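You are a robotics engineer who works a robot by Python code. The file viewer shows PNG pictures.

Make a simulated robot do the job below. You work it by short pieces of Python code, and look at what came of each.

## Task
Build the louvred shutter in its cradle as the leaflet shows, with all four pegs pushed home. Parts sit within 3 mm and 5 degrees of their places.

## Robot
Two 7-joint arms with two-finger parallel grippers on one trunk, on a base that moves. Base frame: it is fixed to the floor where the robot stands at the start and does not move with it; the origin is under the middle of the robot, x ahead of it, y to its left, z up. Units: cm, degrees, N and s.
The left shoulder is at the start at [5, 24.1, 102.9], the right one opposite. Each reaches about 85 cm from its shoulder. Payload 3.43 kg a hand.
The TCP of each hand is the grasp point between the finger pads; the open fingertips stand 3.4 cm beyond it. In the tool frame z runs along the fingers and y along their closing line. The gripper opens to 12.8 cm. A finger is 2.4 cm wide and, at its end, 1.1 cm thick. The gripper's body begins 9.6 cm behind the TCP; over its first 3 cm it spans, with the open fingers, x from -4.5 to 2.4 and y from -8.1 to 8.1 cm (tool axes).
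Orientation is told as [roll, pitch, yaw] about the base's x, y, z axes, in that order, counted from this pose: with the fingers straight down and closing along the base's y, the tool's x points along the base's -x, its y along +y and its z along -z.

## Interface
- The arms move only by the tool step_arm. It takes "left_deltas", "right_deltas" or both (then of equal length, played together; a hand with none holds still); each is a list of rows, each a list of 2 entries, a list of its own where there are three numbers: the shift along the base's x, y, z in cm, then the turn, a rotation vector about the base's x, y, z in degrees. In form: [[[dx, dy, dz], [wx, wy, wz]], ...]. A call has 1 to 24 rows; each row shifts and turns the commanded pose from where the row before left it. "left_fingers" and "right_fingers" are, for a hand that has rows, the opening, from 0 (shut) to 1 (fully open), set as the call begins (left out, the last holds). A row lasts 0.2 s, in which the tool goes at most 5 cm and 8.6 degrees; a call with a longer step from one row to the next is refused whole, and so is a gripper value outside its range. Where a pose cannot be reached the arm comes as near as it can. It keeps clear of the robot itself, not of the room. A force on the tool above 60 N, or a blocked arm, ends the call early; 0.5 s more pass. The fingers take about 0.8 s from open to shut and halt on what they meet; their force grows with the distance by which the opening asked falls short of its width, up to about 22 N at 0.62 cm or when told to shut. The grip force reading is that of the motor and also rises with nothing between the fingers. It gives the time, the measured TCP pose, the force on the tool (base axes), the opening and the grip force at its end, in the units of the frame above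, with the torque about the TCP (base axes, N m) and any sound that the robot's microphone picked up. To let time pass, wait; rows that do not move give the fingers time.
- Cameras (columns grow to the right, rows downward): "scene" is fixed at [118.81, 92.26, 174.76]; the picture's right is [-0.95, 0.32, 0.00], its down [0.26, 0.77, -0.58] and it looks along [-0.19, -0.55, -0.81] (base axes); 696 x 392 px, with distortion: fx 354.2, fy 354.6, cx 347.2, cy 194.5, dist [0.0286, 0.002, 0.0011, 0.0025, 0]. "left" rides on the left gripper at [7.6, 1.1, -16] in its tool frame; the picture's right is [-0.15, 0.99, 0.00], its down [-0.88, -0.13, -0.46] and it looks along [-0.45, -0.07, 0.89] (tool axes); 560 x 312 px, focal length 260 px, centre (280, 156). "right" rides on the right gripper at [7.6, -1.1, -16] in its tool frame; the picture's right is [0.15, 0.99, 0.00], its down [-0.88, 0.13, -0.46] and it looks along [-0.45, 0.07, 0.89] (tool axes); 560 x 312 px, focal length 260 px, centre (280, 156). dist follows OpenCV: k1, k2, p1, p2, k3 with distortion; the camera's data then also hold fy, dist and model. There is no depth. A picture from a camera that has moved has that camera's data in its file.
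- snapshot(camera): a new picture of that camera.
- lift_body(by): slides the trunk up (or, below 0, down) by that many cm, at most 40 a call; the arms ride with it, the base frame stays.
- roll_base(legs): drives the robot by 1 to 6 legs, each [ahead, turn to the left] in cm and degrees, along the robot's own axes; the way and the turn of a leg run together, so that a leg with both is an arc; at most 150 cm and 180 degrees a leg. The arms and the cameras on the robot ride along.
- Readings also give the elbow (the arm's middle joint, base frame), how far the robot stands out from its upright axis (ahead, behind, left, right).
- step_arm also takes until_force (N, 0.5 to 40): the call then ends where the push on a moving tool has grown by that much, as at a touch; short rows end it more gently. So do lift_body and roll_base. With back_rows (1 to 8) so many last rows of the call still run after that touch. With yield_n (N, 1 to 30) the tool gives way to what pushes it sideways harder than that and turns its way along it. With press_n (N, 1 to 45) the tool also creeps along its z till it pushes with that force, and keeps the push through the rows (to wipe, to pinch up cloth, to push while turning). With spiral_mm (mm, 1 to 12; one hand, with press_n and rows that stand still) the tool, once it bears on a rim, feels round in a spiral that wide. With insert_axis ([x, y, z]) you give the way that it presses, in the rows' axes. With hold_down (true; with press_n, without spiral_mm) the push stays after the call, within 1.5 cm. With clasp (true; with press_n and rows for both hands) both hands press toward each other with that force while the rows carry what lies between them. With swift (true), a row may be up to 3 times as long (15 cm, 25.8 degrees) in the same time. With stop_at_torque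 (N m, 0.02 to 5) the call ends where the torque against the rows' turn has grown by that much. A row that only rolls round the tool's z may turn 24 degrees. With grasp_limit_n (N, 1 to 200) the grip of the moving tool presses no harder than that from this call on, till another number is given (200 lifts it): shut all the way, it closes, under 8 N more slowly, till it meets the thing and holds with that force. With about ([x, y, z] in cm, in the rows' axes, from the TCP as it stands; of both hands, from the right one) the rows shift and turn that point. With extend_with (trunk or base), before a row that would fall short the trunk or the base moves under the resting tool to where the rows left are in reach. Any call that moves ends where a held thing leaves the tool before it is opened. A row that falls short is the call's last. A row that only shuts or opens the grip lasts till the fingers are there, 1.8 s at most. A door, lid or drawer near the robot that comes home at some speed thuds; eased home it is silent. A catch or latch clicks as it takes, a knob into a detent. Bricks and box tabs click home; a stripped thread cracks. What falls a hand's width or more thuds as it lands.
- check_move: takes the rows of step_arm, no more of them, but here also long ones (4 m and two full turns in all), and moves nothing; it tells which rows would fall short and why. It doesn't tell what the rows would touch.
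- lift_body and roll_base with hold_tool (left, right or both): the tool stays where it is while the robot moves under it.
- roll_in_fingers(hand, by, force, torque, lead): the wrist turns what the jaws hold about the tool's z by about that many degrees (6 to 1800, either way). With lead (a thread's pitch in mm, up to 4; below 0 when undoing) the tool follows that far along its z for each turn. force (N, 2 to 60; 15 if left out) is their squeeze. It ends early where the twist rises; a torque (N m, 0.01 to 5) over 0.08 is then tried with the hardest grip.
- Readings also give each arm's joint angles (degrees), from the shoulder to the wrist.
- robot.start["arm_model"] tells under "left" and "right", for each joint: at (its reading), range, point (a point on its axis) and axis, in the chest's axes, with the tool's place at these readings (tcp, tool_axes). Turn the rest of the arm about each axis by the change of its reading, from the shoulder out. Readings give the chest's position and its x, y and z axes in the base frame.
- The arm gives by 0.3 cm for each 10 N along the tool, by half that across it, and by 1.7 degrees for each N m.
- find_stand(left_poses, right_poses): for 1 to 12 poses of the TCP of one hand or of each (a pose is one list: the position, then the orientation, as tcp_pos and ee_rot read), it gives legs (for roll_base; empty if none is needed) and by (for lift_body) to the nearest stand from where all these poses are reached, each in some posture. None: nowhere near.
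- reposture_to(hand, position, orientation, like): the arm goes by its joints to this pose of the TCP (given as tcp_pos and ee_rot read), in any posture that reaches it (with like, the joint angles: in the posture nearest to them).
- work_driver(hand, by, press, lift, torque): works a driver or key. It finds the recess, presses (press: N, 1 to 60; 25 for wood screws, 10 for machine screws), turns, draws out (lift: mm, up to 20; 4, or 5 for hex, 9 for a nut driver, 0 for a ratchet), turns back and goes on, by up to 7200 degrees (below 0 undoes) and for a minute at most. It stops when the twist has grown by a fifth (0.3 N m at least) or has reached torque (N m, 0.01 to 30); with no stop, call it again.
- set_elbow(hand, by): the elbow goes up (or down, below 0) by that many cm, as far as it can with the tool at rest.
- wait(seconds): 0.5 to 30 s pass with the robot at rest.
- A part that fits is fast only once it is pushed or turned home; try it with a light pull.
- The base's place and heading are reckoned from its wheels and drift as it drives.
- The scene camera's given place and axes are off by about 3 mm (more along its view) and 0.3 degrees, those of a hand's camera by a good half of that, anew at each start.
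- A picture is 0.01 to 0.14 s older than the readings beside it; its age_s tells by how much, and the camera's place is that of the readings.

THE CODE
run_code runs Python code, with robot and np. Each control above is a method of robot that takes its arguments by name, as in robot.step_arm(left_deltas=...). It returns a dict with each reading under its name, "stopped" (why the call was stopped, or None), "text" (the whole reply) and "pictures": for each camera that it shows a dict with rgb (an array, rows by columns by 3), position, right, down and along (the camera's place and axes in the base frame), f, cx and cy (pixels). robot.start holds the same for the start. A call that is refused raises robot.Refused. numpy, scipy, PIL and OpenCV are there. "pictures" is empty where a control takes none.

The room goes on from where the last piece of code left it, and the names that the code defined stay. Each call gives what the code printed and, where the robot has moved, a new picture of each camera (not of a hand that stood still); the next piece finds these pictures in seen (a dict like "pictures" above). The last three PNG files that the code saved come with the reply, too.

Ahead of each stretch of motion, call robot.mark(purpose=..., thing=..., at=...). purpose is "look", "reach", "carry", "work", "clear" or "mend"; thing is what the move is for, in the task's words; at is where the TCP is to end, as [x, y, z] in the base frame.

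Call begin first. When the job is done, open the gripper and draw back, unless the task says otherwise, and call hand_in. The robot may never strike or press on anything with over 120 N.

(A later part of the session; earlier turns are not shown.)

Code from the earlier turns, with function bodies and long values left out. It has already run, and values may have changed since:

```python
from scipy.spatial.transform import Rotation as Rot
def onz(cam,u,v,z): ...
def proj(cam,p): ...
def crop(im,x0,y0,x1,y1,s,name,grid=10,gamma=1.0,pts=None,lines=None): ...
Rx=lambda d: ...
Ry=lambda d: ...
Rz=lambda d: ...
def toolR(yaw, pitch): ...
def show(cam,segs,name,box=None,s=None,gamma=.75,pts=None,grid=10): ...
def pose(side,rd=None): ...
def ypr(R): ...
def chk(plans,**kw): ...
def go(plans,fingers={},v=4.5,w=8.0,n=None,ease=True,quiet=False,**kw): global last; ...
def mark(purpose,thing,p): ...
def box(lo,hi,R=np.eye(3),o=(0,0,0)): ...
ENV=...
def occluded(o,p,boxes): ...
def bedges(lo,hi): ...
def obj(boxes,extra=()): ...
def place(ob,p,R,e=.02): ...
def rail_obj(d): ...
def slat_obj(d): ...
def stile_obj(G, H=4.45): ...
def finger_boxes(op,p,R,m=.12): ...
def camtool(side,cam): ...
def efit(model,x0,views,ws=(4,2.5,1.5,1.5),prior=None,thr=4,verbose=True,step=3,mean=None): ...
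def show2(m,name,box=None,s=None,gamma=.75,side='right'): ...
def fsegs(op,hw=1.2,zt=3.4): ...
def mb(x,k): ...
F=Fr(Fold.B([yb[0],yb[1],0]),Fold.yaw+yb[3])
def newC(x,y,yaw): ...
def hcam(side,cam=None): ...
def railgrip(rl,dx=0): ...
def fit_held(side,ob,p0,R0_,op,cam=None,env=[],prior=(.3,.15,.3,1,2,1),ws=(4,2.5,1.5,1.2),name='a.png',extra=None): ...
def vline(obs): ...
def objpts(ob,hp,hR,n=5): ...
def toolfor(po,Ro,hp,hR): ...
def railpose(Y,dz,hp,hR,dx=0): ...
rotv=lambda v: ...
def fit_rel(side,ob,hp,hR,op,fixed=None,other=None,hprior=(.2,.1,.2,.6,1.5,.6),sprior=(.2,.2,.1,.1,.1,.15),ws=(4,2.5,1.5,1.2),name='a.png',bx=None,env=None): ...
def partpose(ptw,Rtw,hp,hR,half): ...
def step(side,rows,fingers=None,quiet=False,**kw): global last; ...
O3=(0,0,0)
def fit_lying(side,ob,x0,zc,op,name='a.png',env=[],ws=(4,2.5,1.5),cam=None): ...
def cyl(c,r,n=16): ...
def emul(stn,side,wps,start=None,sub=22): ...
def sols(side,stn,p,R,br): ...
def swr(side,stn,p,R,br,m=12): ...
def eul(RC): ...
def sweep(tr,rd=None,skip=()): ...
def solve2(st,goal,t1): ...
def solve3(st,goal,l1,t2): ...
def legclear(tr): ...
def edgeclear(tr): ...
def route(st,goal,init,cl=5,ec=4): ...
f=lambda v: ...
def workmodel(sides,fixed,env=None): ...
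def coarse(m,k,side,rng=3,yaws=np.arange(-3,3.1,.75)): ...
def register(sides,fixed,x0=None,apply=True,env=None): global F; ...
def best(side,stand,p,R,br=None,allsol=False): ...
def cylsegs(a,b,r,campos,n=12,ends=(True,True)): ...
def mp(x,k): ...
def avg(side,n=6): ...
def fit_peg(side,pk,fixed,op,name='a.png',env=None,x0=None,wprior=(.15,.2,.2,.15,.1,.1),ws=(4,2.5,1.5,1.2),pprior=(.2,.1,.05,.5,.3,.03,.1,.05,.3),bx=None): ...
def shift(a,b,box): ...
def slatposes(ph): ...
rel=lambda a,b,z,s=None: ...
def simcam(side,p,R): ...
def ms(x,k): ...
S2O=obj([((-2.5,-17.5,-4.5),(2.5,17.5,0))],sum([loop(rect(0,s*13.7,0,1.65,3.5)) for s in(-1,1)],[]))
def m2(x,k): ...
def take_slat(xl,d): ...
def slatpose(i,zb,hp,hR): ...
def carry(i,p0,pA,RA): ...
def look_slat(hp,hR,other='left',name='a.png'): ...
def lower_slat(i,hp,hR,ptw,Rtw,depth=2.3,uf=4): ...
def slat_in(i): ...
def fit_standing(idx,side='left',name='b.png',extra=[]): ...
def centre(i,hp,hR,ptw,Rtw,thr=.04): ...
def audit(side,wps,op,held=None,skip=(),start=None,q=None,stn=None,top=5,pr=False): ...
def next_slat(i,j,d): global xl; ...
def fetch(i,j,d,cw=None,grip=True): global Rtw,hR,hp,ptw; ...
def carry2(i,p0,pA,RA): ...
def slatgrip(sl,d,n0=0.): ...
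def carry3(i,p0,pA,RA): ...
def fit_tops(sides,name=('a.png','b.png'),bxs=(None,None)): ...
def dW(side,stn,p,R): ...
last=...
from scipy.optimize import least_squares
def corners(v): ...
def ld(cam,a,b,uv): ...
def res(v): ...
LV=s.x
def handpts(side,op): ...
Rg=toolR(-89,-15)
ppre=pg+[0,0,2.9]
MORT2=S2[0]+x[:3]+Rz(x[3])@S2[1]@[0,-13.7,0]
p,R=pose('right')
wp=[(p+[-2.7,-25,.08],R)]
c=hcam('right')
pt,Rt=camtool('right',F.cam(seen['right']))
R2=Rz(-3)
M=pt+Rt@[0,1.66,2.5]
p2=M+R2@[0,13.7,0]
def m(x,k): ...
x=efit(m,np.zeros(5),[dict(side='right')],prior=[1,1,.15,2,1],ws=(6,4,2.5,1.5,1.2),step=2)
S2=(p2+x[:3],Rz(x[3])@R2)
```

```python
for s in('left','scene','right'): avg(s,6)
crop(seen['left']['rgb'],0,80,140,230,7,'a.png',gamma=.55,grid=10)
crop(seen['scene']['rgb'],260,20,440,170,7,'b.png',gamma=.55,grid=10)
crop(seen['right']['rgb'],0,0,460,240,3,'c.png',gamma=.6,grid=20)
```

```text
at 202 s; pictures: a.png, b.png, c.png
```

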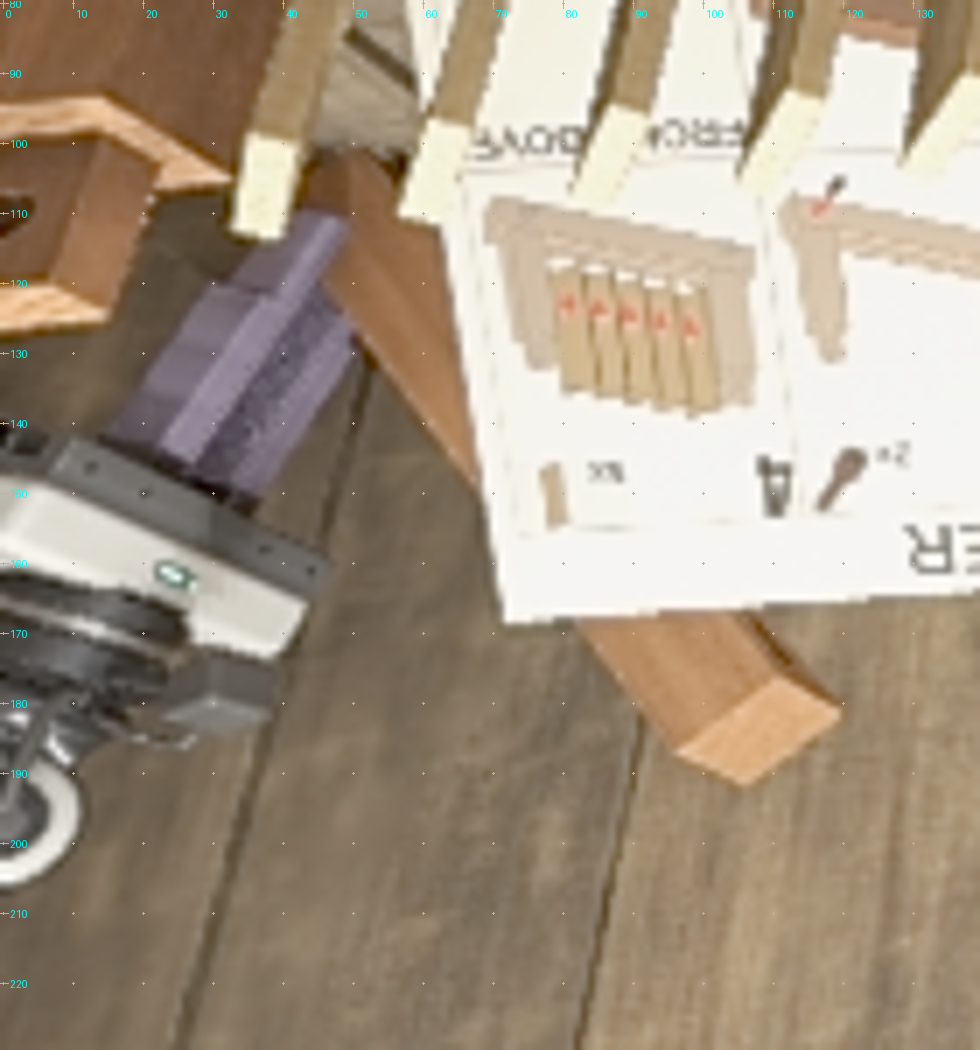

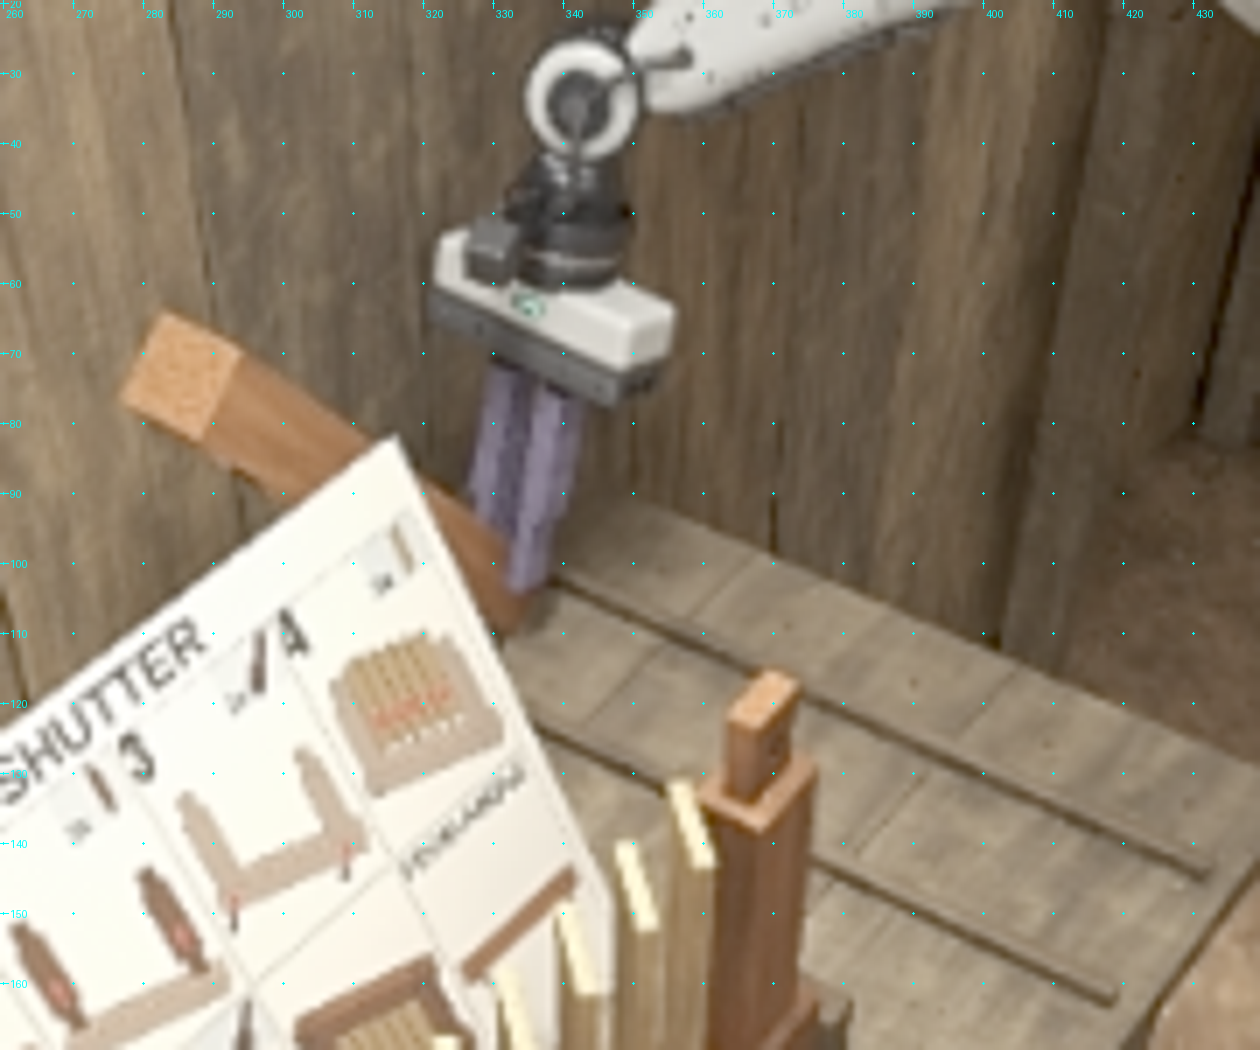

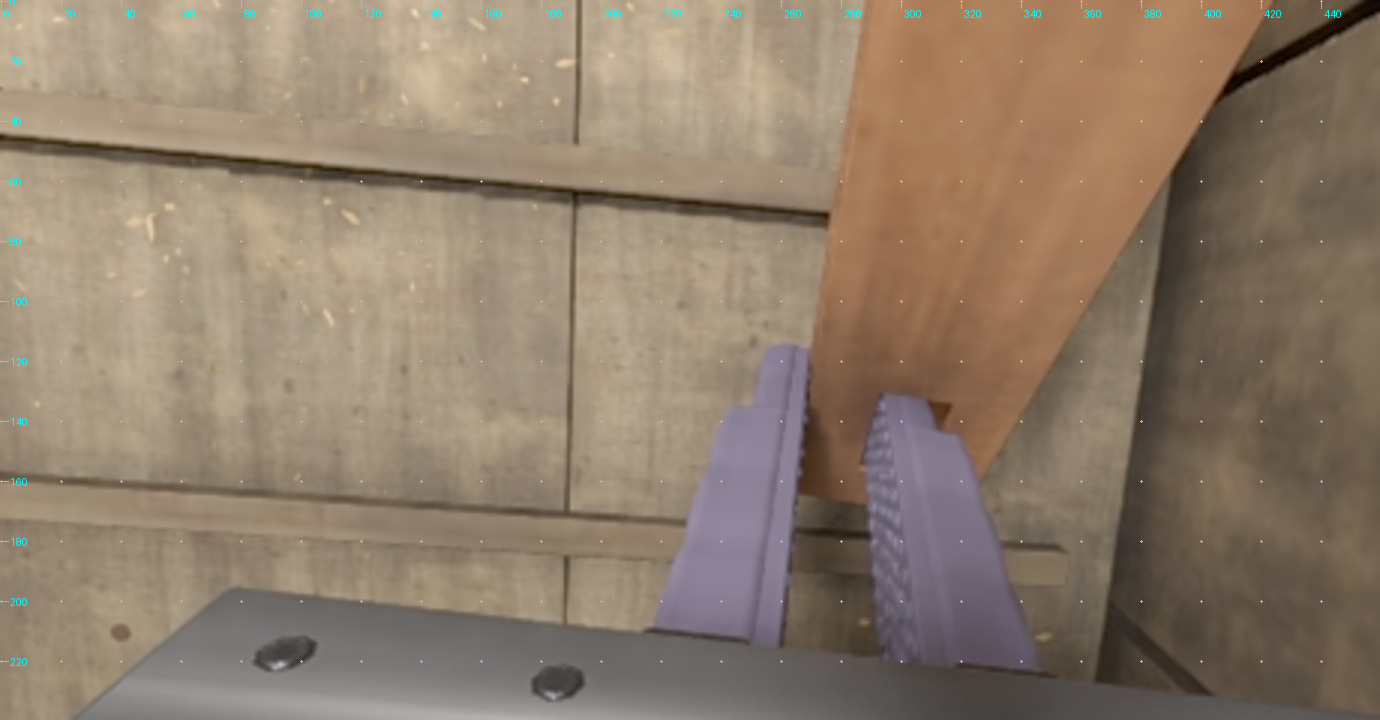

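```python
cl=hcam('left');cr=hcam('right');cs=F.cam(seen['scene']);cs2=dict(cs,position=cs['position']+LV[7:10])
def sp(v): return np.array(v[:3]),Rz(v[3])@Rx(v[4])@Ry(v[5])
def ld2(cam,a,b,uv):
    A=proj(cam,a);B=proj(cam,b);d=(B-A)/np.linalg.norm(B-A);e=np.array(uv)-A;return d[0]*e[1]-d[1]*e[0]
def res(v):
    p,R=sp(v);W=lambda q:p+R@np.array(q,float);r=[]
    for q,ul,us in [((-2.5,17.5,0),(96,186.8),(294.2,70)),((2.5,17.5,0),(105.7,191.7),(282.7,64)),((2.5,17.5,-4.5),(119.7,181.5),(276.3,76.7)),((-2.5,17.5,-4.5),(110.3,176),(288,82.7))]:
        r+=list(proj(cl,W(q))-ul)+list(.5*(proj(cs2,W(q))-us))
    for uv in[(287,0),(269.5,115)]: r.append(ld2(cr,W((-2.5,-17.5,0)),W((-2.5,-5,0)),uv))
    for uv in[(423,0),(326.5,159)]: r.append(ld2(cr,W((2.5,-17.5,0)),W((2.5,-5,0)),uv))
    for uv in[(267,164.3),(288,167)]: r.append(ld2(cr,W((-2.5,-17.5,0)),W((2.5,-17.5,0)),uv))
    r+=list(proj(cr,W((.825,-11.95,0)))-[317,134])+list(proj(cr,W((-.825,-15.45,0)))-[286.5,154.5])
    return np.array(r)
s=least_squares(res,[33,-27,91,-3,43,0]);print(s.x,s.fun.round(1));ps,Rs=sp(s.x)
W=lambda q:ps+Rs@np.array(q,float)
for q in [(-2.5,-17.5,-4.5),(2.5,-17.5,-4.5),(0,-17.5,0),(0,-13.7,0),(0,0,-2.25),(2.5,17.5,0),(-2.5,17.5,-4.5)]: print(q,W(q))
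pt,Rt=camtool('right',F.cam(seen['right']));print(pt,ypr(Rt))
for q in[(-1.2,1.4,3.4),(1.2,1.4,3.4),(1.2,1.4,1),(1.2,1.4,-.6),(-1.2,1.4,1)]: print('finger in stile frame',q,Rs.T@(pt+Rt@q-ps))
print('cam',cr['position'])
for z in(76,76.4,76.6,76.8,77): print(z,[onz(cr,u,v,z)[:2].round(2).tolist() for u,v in[(192,48),(192,63),(192,65.5),(188,169.7),(188,172.5),(188,185.5),(355.5,184),(354.5,194.5)]])
show(cr,[(W(a),W(b)) for a,b in S2O[0] if max(a[1],b[1])<0],'a.png')
```

```text
[ 32.72 -28.88  92.41  -2.73  50.55  -2.14] [-0.7  0.  -0.9  0.1 -0.4  0.4 -0.9  0.  -0.3  0.5 -0.8  0.   0.2  0.2 -1.   0.2 -0.5 -0.9  0.8 -0.8  0.2 -0.2 -0.5 -0.3 -0.8  0.4]
(-2.5, -17.5, -4.5) [ 30.03 -36.34  75.98]
(2.5, -17.5, -4.5) [ 35.01 -36.72  76.1 ]
(0, -17.5, 0) [ 32.19 -39.99  78.9 ]
(0, -13.7, 0) [ 32.3  -37.58  81.83]
(0, 0, -2.25) [ 32.88 -27.15  90.98]
(2.5, 17.5, 0) [ 35.74 -17.96 105.98]
(-2.5, 17.5, -4.5) [ 31.09 -14.12 103.01]
[ 30.66 -37.78  83.4 ] [-93.06 -17.15   0.44]
finger in stile frame (-1.2, 1.4, 3.4) [ -0.24 -15.54  -0.94]
finger in stile frame (1.2, 1.4, 3.4) [ -0.27 -13.54  -2.26]
finger in stile frame (1.2, 1.4, 1) [ -0.22 -12.22  -0.26]
finger in stile frame (1.2, 1.4, -0.6) [ -0.19 -11.34   1.08]
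finger in stile frame (-1.2, 1.4, 1) [ -0.19 -14.22   1.06]
cam [ 29.58 -35.16 100.92]
76 [[22.63, -30.34], [22.66, -31.62], [22.66, -31.84], [22.51, -41.52], [22.52, -41.8], [22.55, -43.11], [39.16, -41.84], [39.2, -42.95]]
76.4 [[22.74, -30.42], [22.77, -31.68], [22.77, -31.89], [22.63, -41.42], [22.63, -41.69], [22.66, -42.98], [39.0, -41.73], [39.05, -42.82]]
76.6 [[22.8, -30.45], [22.83, -31.7], [22.83, -31.92], [22.68, -41.37], [22.69, -41.64], [22.72, -42.92], [38.93, -41.68], [38.97, -42.76]]
76.8 [[22.85, -30.49], [22.88, -31.73], [22.89, -31.94], [22.74, -41.32], [22.75, -41.59], [22.77, -42.85], [38.85, -41.62], [38.9, -42.7]]
77 [[22.91, -30.53], [22.94, -31.76], [22.94, -31.97], [22.8, -41.27], [22.8, -41.53], [22.83, -42.79], [38.77, -41.57], [38.82, -42.64]]
at 202 s; pictures: a.png
```

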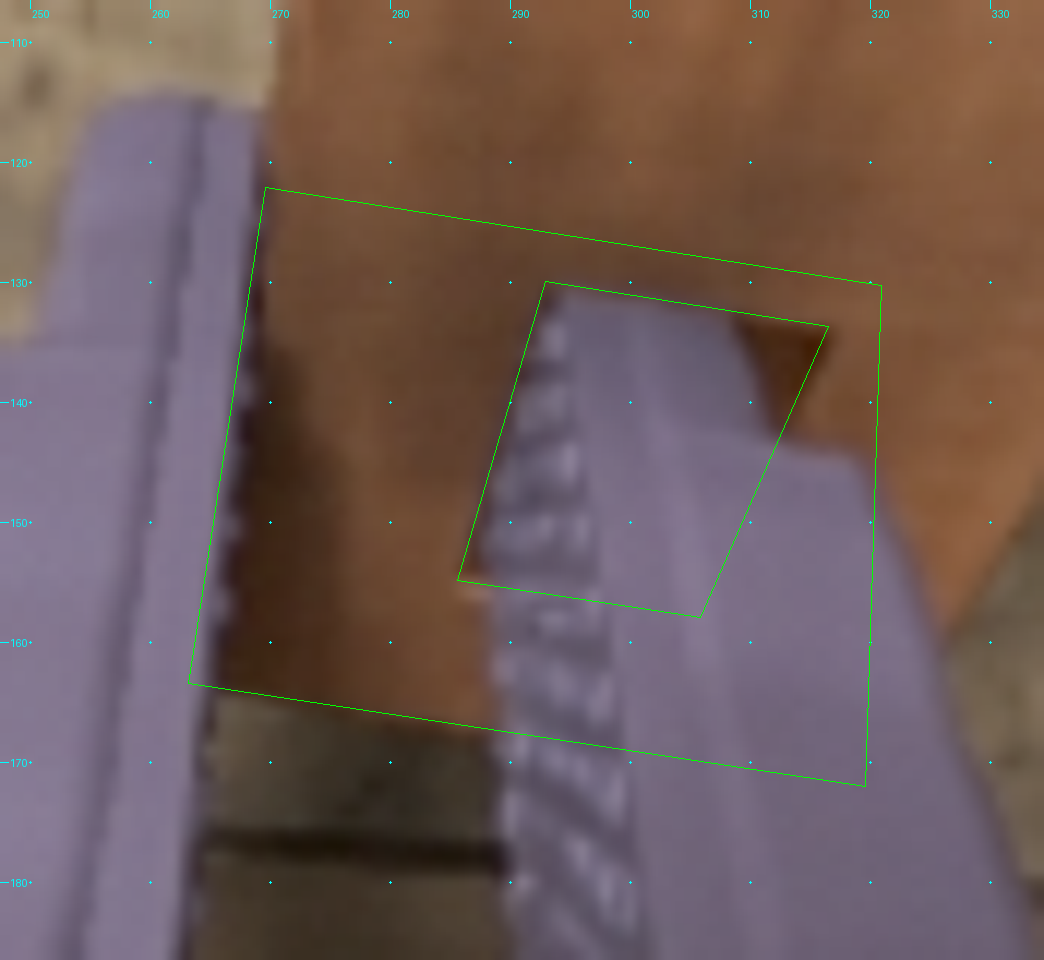

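```python
ENV['bat1']=box((-11.5,-31.8,76),(38.8,-30.5,77));ENV['bat2']=box((-11.5,-42.8,76),(38.8,-41.55,77))
mark('mend','top stile',(30.6,-39,83))
step('right',[((0,-.3,0),O3)]+[((0,-.55,0),O3)]*6+[((0,-.3,0),O3),(O3,O3),(O3,O3)])
def fit_st(p0,R0_,sides=('right','left'),name='a.png',prior=[.5,1,1,1.5,4,1.5],ws=(6,4,2.5,1.5,1.2)):
    cams=[hcam(s) for s in sides];pt,Rt=camtool('right',F.cam(seen['right']));piv=p0+R0_@[0,-13.7,0]
    def m(x,k):
        Rw=rotv([x[4],x[5],x[3]]);s,b=place(S2O,piv+Rw@(p0-piv)+x[:3],Rw@R0_)
        return cams[k],s,b+[ENV['table'],ENV['leaflet']]+[ENV[e] for e in('railR','tenR','st4','st3','st2')]+finger_boxes(last['right_opening'],pt,Rt)
    x=efit(m,np.zeros(6),[dict(side=s) for s in sides],prior=prior,ws=ws,step=2);print(x,efit.sd)
    for k,s in enumerate(sides): show2(m(x,k),'ab'[k]+'.png',side=s,gamma=.6)
    Rw=rotv([x[4],x[5],x[3]]);p=piv+Rw@(p0-piv)+x[:3];R=Rw@R0_
    print('centre',p,'yaw,pitch,roll',Rot.from_matrix(R).as_euler('ZXY',degrees=True),'E',p+R@[0,-17.5,-4.5],'far',p+R@[0,17.5,-4.5])
    for q in[(-1.2,1.4,3.4),(1.2,1.4,3.4)]: print('finger in stile frame',q,R.T@(pt+Rt@q-p))
    return p,R
avg('right',4);avg('left',4)
ps,Rs=fit_st(ps+[0,-3.7,0],Rs)
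```

```text
right t 204.5 p [ 30.67 -41.38  83.38] ypr [-92.34 -17.7    0.6 ] F [-0.58 14.25 18.2 ] T [ 0.71 -0.05  0.17] open 1.69 22.3 q [81, 78, -109, 70, -63, 56, -72] elb [  5. -58. 119.] chest z 120.93
  > right joints allow a turn about the tool's z of: [240.0, -100.0]
n,medres [(34, 0.2), (112, 0.16)]
[ 0.08  0.23  0.5   1.05 -0.03 -2.1 ] [0.02 0.01 0.07 0.44 0.13 0.54]
centre [ 32.25 -32.35  92.92] yaw,pitch,roll [ 0.88 50.56 -5.45] E [ 32.79 -40.    76.56] far [ 32.45 -17.76 103.59]
finger in stile frame (-1.2, 1.4, 3.4) [ -0.35 -15.93  -1.28]
finger in stile frame (1.2, 1.4, 3.4) [ -0.34 -13.92  -2.59]
at 205 s; pictures: scene, right, a.png, b.png
```

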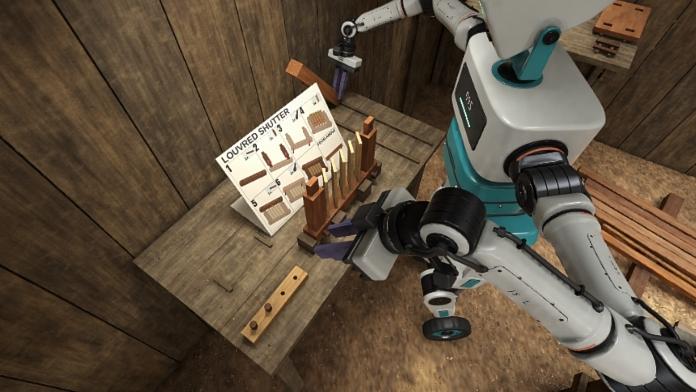

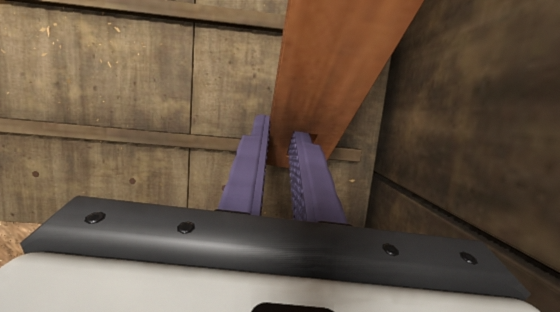

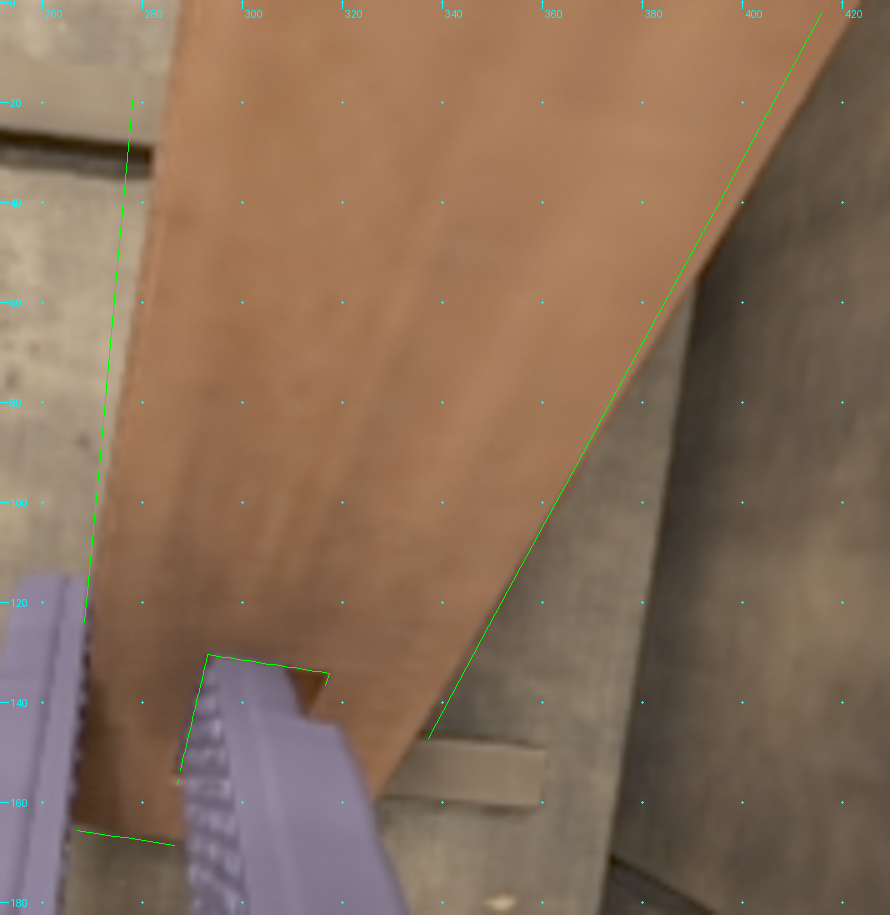

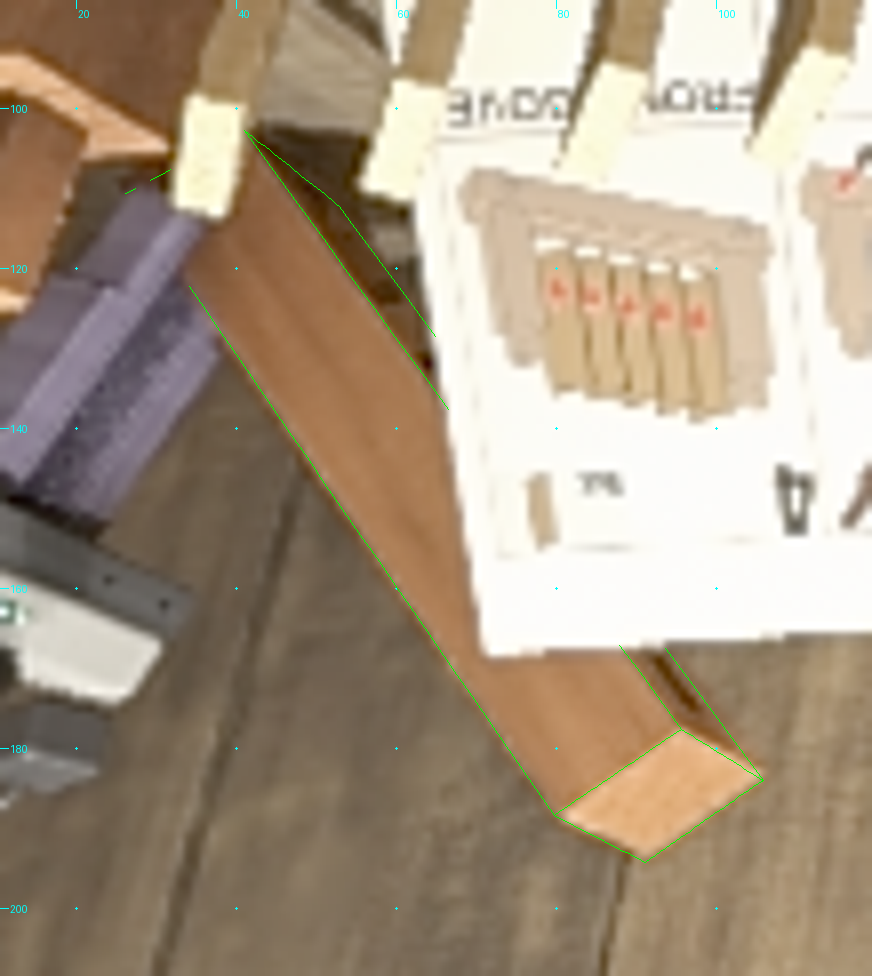

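```python
step('right',[((0,.15,0),O3)]*12+[(O3,O3)]*2)
avg('right',4);avg('left',4);avg('scene',4)
crop(seen['left']['rgb'],0,80,160,230,6,'a.png',gamma=.55,grid=10)
crop(seen['scene']['rgb'],250,20,400,150,7,'b.png',gamma=.55,grid=10)
```

```text
right t 207.8 p [ 30.47 -39.33  82.51] ypr [-90.84 -16.6    0.1 ] F [ 2.65 21.5   0.4 ] T [0.31 0.05 0.92] open 1.69 21.9 q [81, 75, -110, 70, -64, 55, -70] elb [  6. -57. 119.] chest z 120.95
  > right joints allow a turn about the tool's z of: [240.0, -100.0]
at 208 s; pictures: scene, right, a.png, b.png
```

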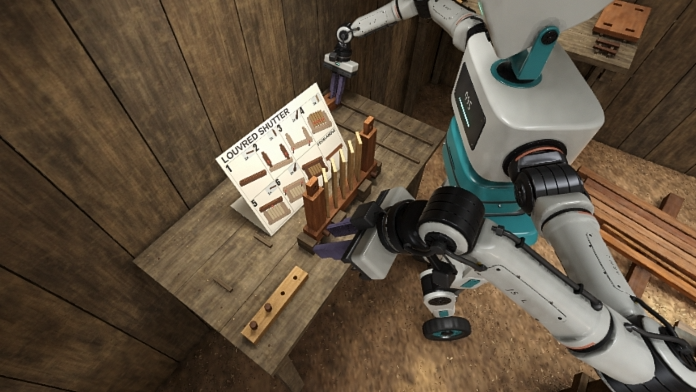

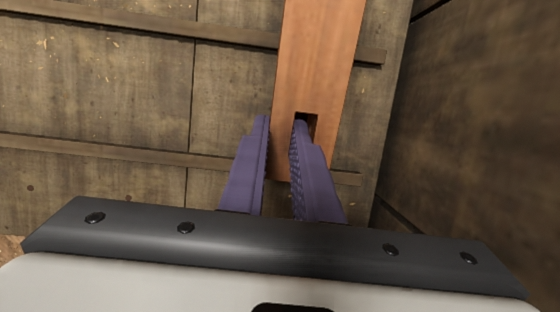

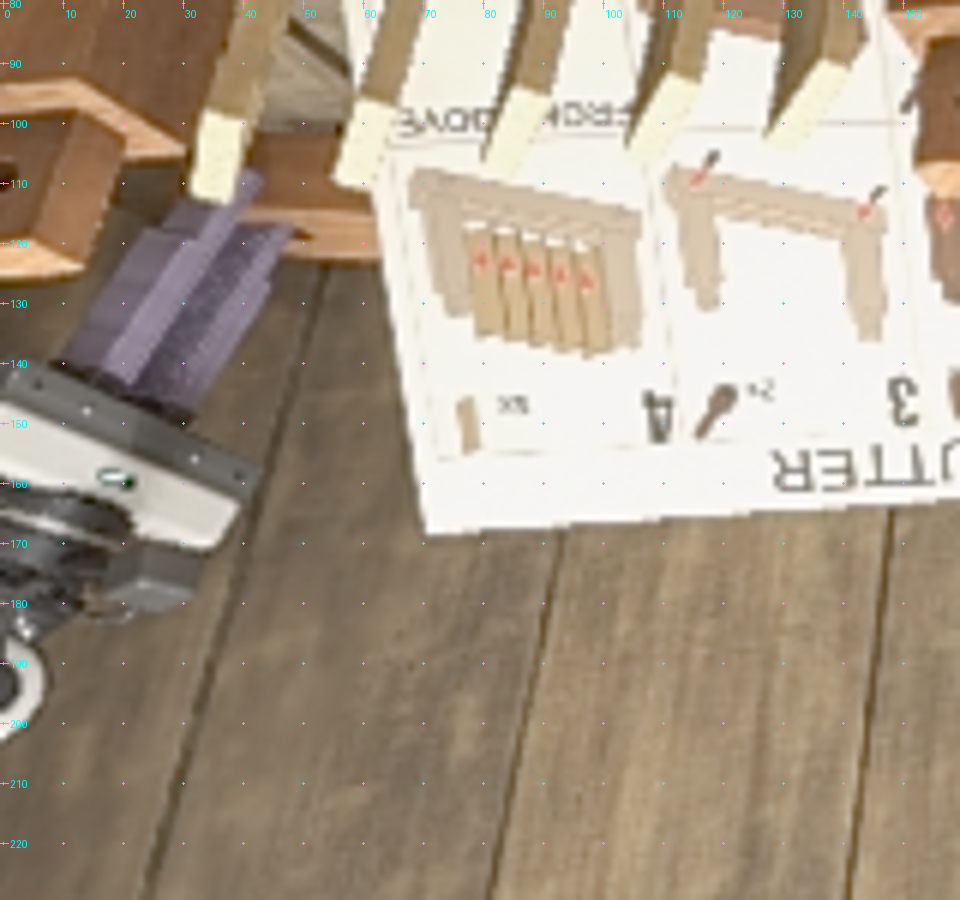

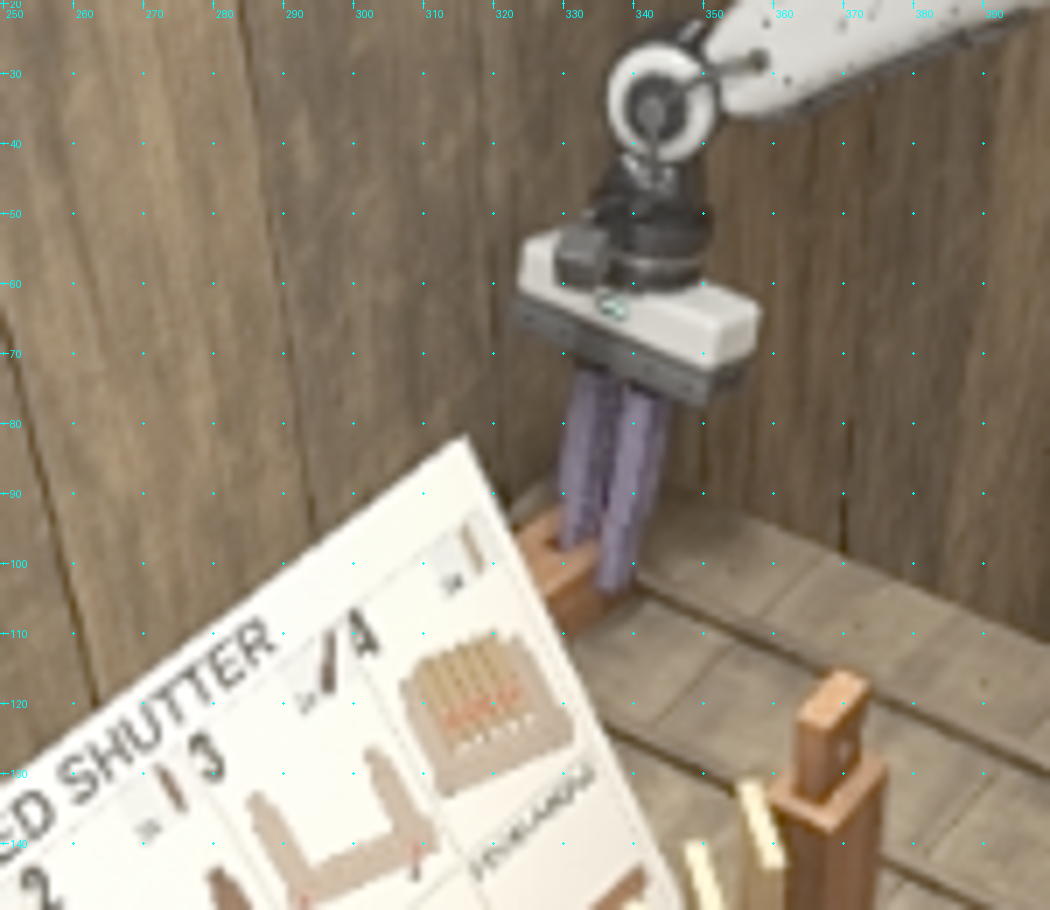

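```python
R0_=Rz(-1)@Rx(6);p0=np.array([32.2,-38.0,80.9])+R0_@[0,13.7,0]
ps,Rs=fit_st(p0,R0_,sides=('right',),prior=[.5,1,.6,1.5,4,1.5],ws=(8,6,4,2.5,1.5,1.2))
cl=hcam('left');show2((cl,*place(S2O,ps,Rs)),'b.png',side='left',box=[20,80,160,150],gamma=.55)
```

```text
n,medres [(392, 0.12)]
[ 0.05 -0.31 -0.01  0.72  3.78 -0.92] [0.01 0.01 0.03 0.06 0.3  0.08]
centre [ 32.29 -24.81  83.21] yaw,pitch,roll [-0.16  9.79 -0.89] E [ 32.31 -41.29  75.81] far [32.41 -6.8  81.76]
finger in stile frame (-1.2, 1.4, 3.4) [ -0.33 -15.17  -1.68]
finger in stile frame (1.2, 1.4, 3.4) [ -0.3  -12.78  -1.4 ]
at 208 s; pictures: a.png, b.png
```

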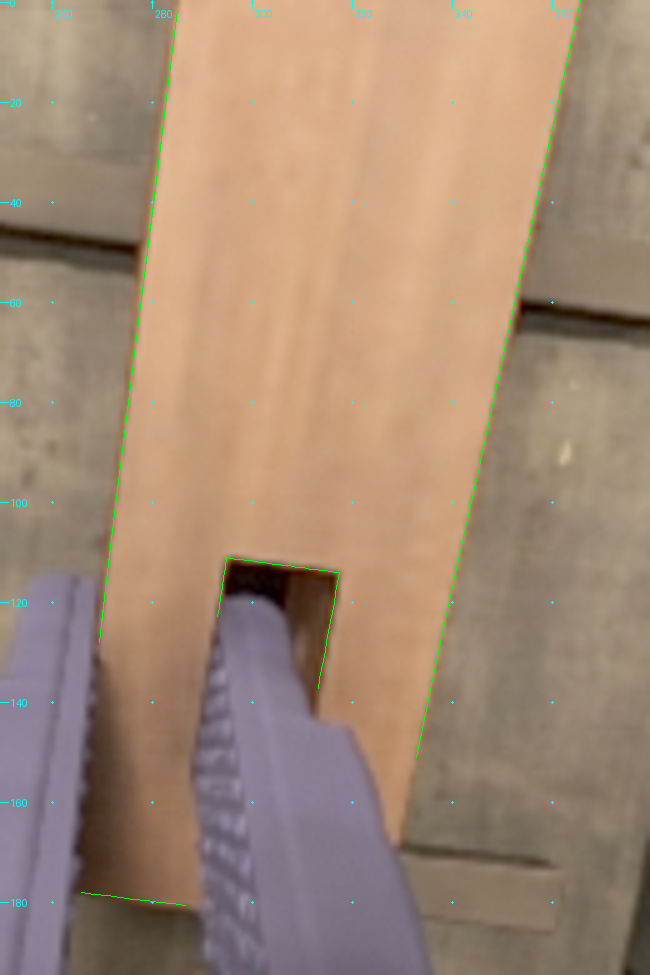

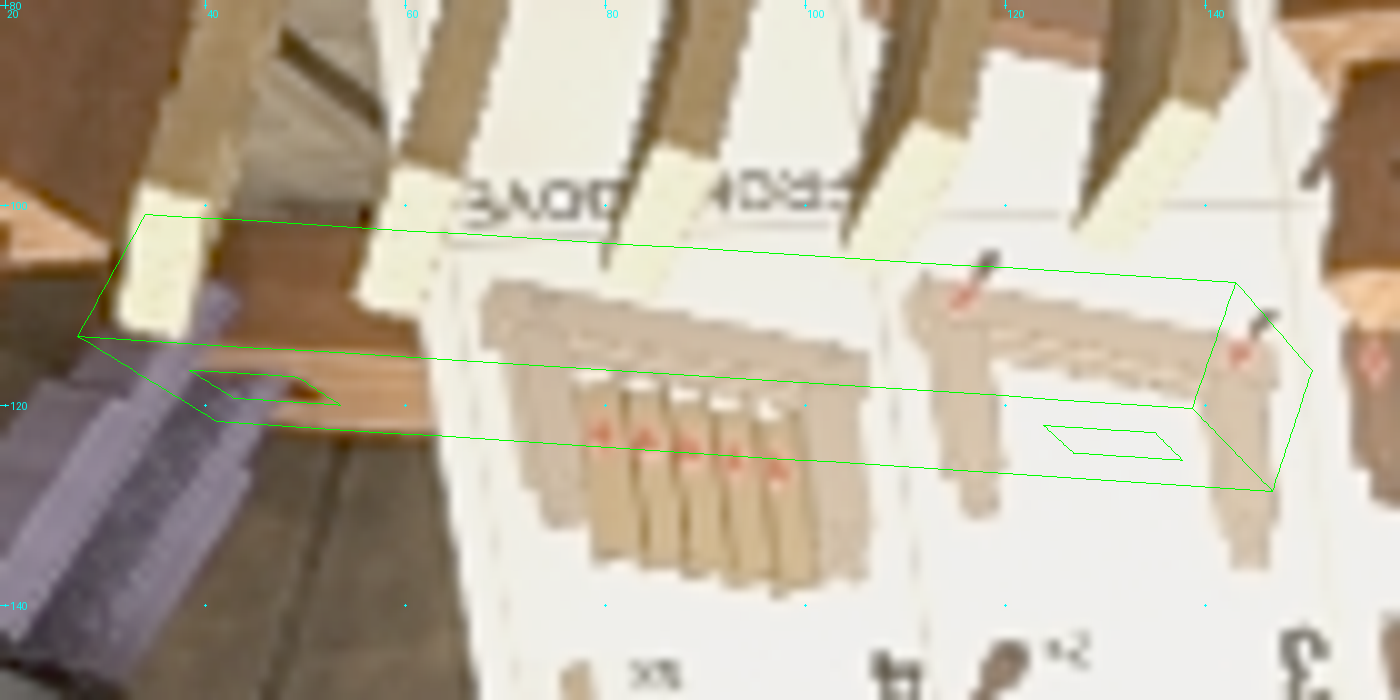

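```python
step('right',[((0,.18,0),O3)]*7+[((0,.03,.17),O3)]*6+[(O3,O3)]*2)
avg('right',4);avg('left',4)
pt,Rt=camtool('right',F.cam(seen['right']))
R0_=Rz(-2.3)@Rx(-2);p0=pt+[1.75,1.3,-1.6]+R0_@[0,13.7,0]
ps,Rs=fit_st(p0,R0_,sides=('right',),prior=[.5,1,.6,1.5,4,1.5],ws=(8,6,4,2.5,1.5,1.2))
cl=hcam('left');show2((cl,*place(S2O,ps,Rs)),'b.png',side='left',box=[20,80,160,150],gamma=.55)
```

```text
right t 210.9 p [ 30.25 -38.87  82.76] ypr [-92.14 -15.1   -0.6 ] F [ 0.7   8.07 -8.3 ] T [-0.15  0.17  0.39] open 1.69 22.1 q [82, 75, -110, 72, -67, 56, -65] elb [  6. -57. 119.] chest z 120.91
  > right joints allow a turn about the tool's z of: [240.0, -110.0]
n,medres [(340, 0.12)]
[-0.04 -0.42 -0.22  0.28  6.24 -0.54] [0.01 0.01 0.03 0.06 0.32 0.08]
centre [ 32.42 -24.27  82.06] yaw,pitch,roll [-2.01  4.26 -0.3 ] E [ 31.84 -41.38  76.27] far [33.06 -6.49 78.87]
finger in stile frame (-1.2, 1.4, 3.4) [ -0.33 -15.04  -1.69]
finger in stile frame (1.2, 1.4, 3.4) [ -0.31 -12.68  -1.24]
at 211 s; pictures: scene, right, a.png, b.png
```

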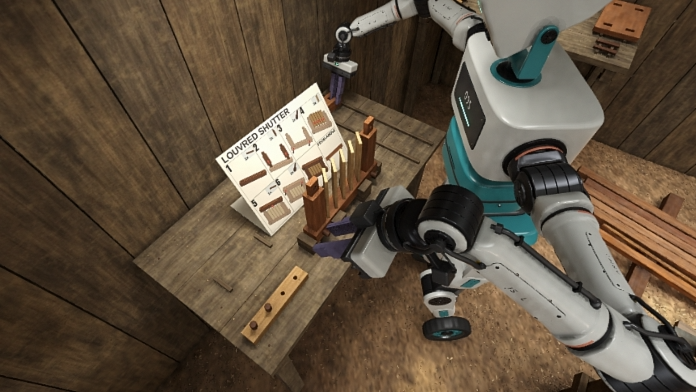

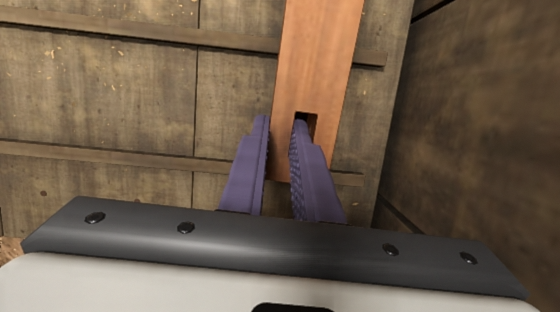

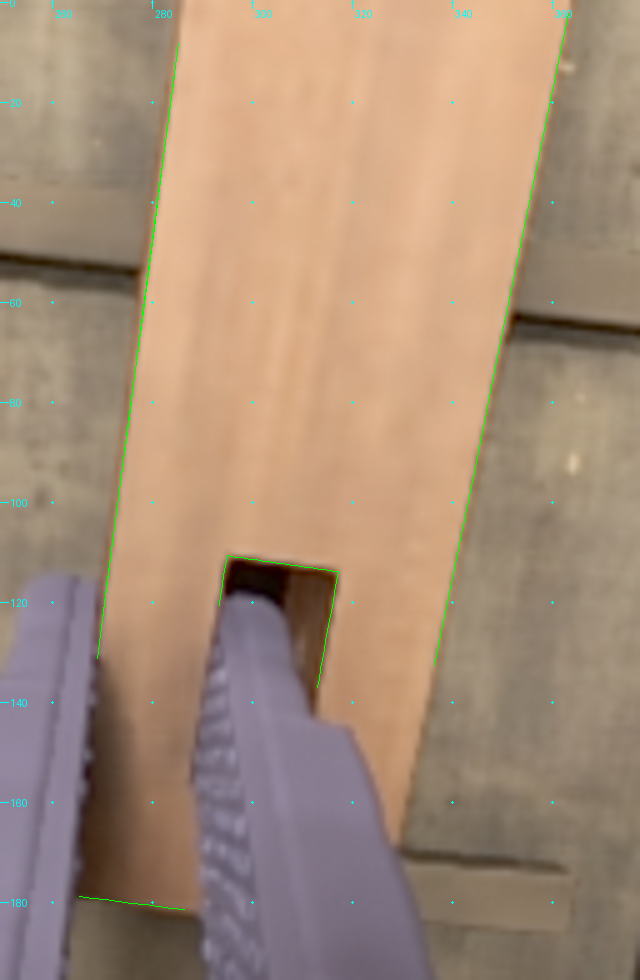

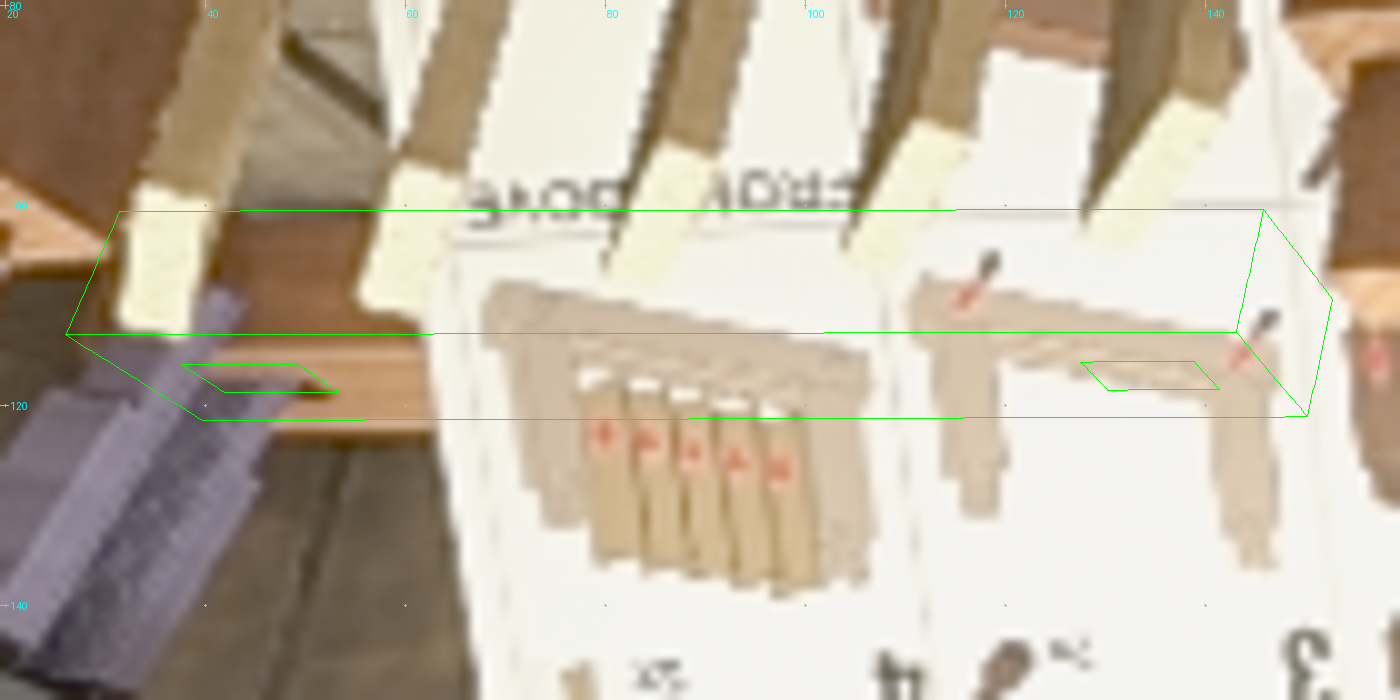

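```python
step('right',[((0,.2,0),O3)]*4+[((0,.03,.14),O3)]*4+[(O3,O3)]*2)
avg('right',4);avg('left',4)
pt,Rt=camtool('right',F.cam(seen['right']))
R0_=Rz(-2.8)@Rx(-1);p0=pt+[1.7,.9,-1.75]+R0_@[0,13.7,0]
ps,Rs=fit_st(p0,R0_,sides=('right',),prior=[.5,1,.6,1.5,4,1.5],ws=(8,6,4,2.5,1.5,1.2))
cl=hcam('left');show2((cl,*place(S2O,ps,Rs)),'b.png',side='left',box=[20,80,160,150],gamma=.55)
```

```text
right t 213.0 p [ 30.6  -38.32  83.74] ypr [-92.84 -14.9    0.  ] F [-1.75  1.99 -0.2 ] T [-0.3   0.03  0.17] open 1.69 22.1 q [83, 75, -109, 72, -69, 57, -62] elb [  6. -57. 119.] chest z 120.9
  > right joints allow a turn about the tool's z of: [240.0, -110.0]
n,medres [(288, 0.13)]
[ 0.04 -0.08 -0.2   0.18 -1.1  -0.8 ] [0.01 0.01 0.04 0.07 0.36 0.1 ]
centre [ 32.73 -23.91  81.29] yaw,pitch,roll [-2.65 -2.06 -0.85] E [ 31.98 -41.55  77.42] far [33.6  -6.61 76.17]
finger in stile frame (-1.2, 1.4, 3.4) [ -0.33 -14.83  -1.69]
finger in stile frame (1.2, 1.4, 3.4) [ -0.31 -12.54  -0.99]
at 213 s; pictures: scene, right, a.png, b.png
```

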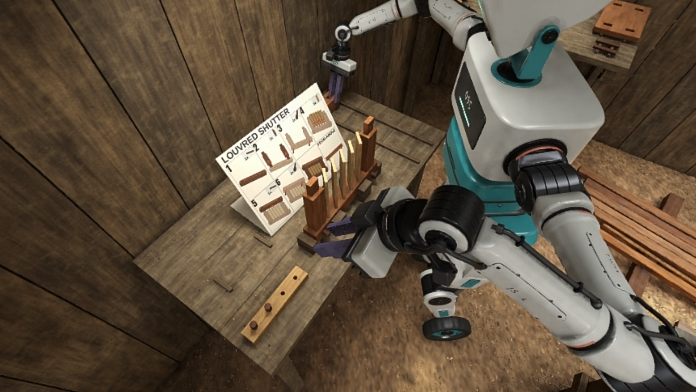

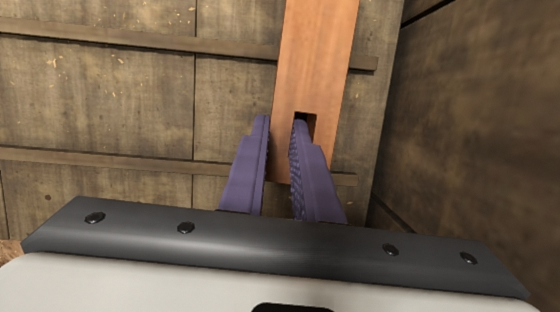

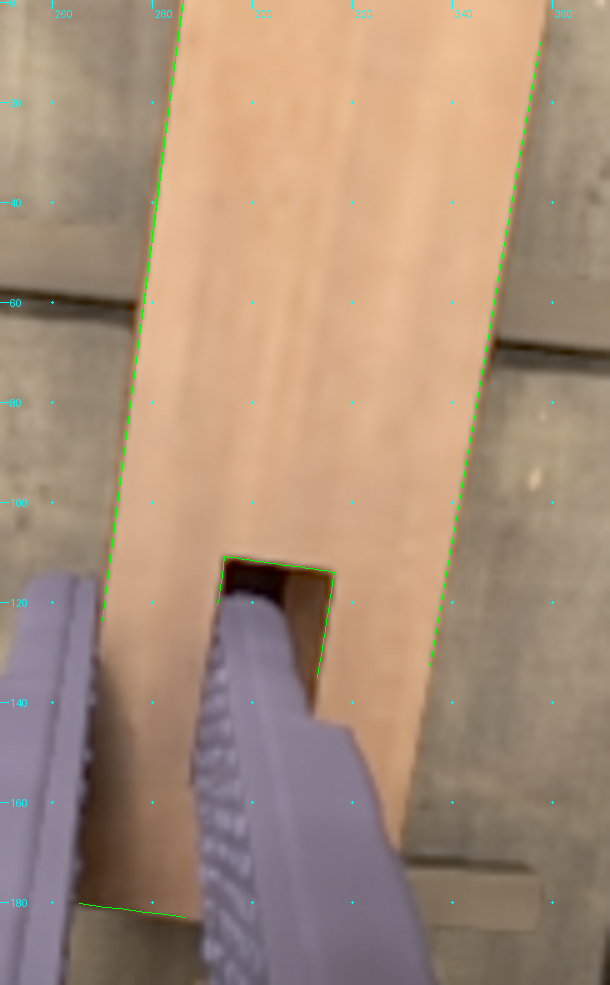

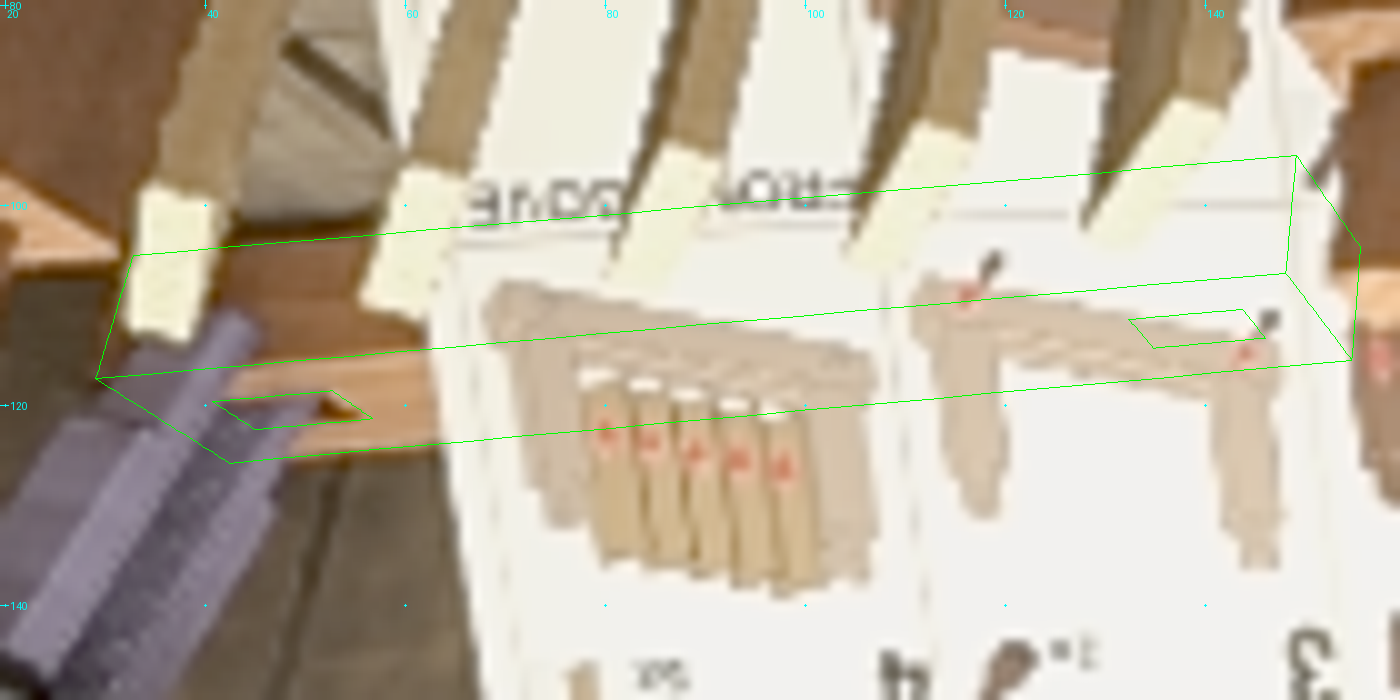

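```python
ps=ps+[0,0,-.04];Rs=Rz(-2.65)@Rx(-2.2)
ENV['stile2']=box((-2.5,-17.5,-4.5),(2.5,17.5,0),Rs,ps)
mark('reach','top stile',ps+[0,0,-.5])
step('right',[(O3,O3),((0,0,.6),O3),((0,0,1.3),O3),((0,0,.9),O3)],fingers=2.17/12.8)
Rg=Rs@toolR(-90,0);pg=ps+Rs@[0,0,-.5]
wp=[(pg+[-.3,-5,5.6],Rs@toolR(-90,-4)),(pg+[0,-.3,3.2],Rg),(pg,Rg)]
audit('right',wp,7.4,top=6,skip=('stile2',));chk({'right':wp})
```

```text
right t 214.7 p [ 30.4  -38.37  86.62] ypr [-93.34 -15.2   -0.3 ] F [-0.72  0.05 -0.2 ] T [-0.03  0.02  0.01] open 2.18 0.0 q [90, 77, -113, 75, -69, 60, -60] elb [  6. -58. 120.] chest z 120.88
  > right joints allow a turn about the tool's z of: [230.0, -110.0]
steps 11 margins [50, 48, 45, 41, 40, 42, 43] q end [  80.   43. -109.   52.  -81.   68.  -42.]
[(('tip', 'table'), (1.3, 11)), (('body', 'wall'), (1.8, 9)), (('tip', 'leafbase'), (2.4, 11)), (('body', 'leaflet'), (3.0, 8)), (('back', 'leaflet'), (3.2, 8)), (('wrist', 'wall'), (3.2, 9))]
rows 6
every row is in reach
at 215 s; pictures: scene, right
```

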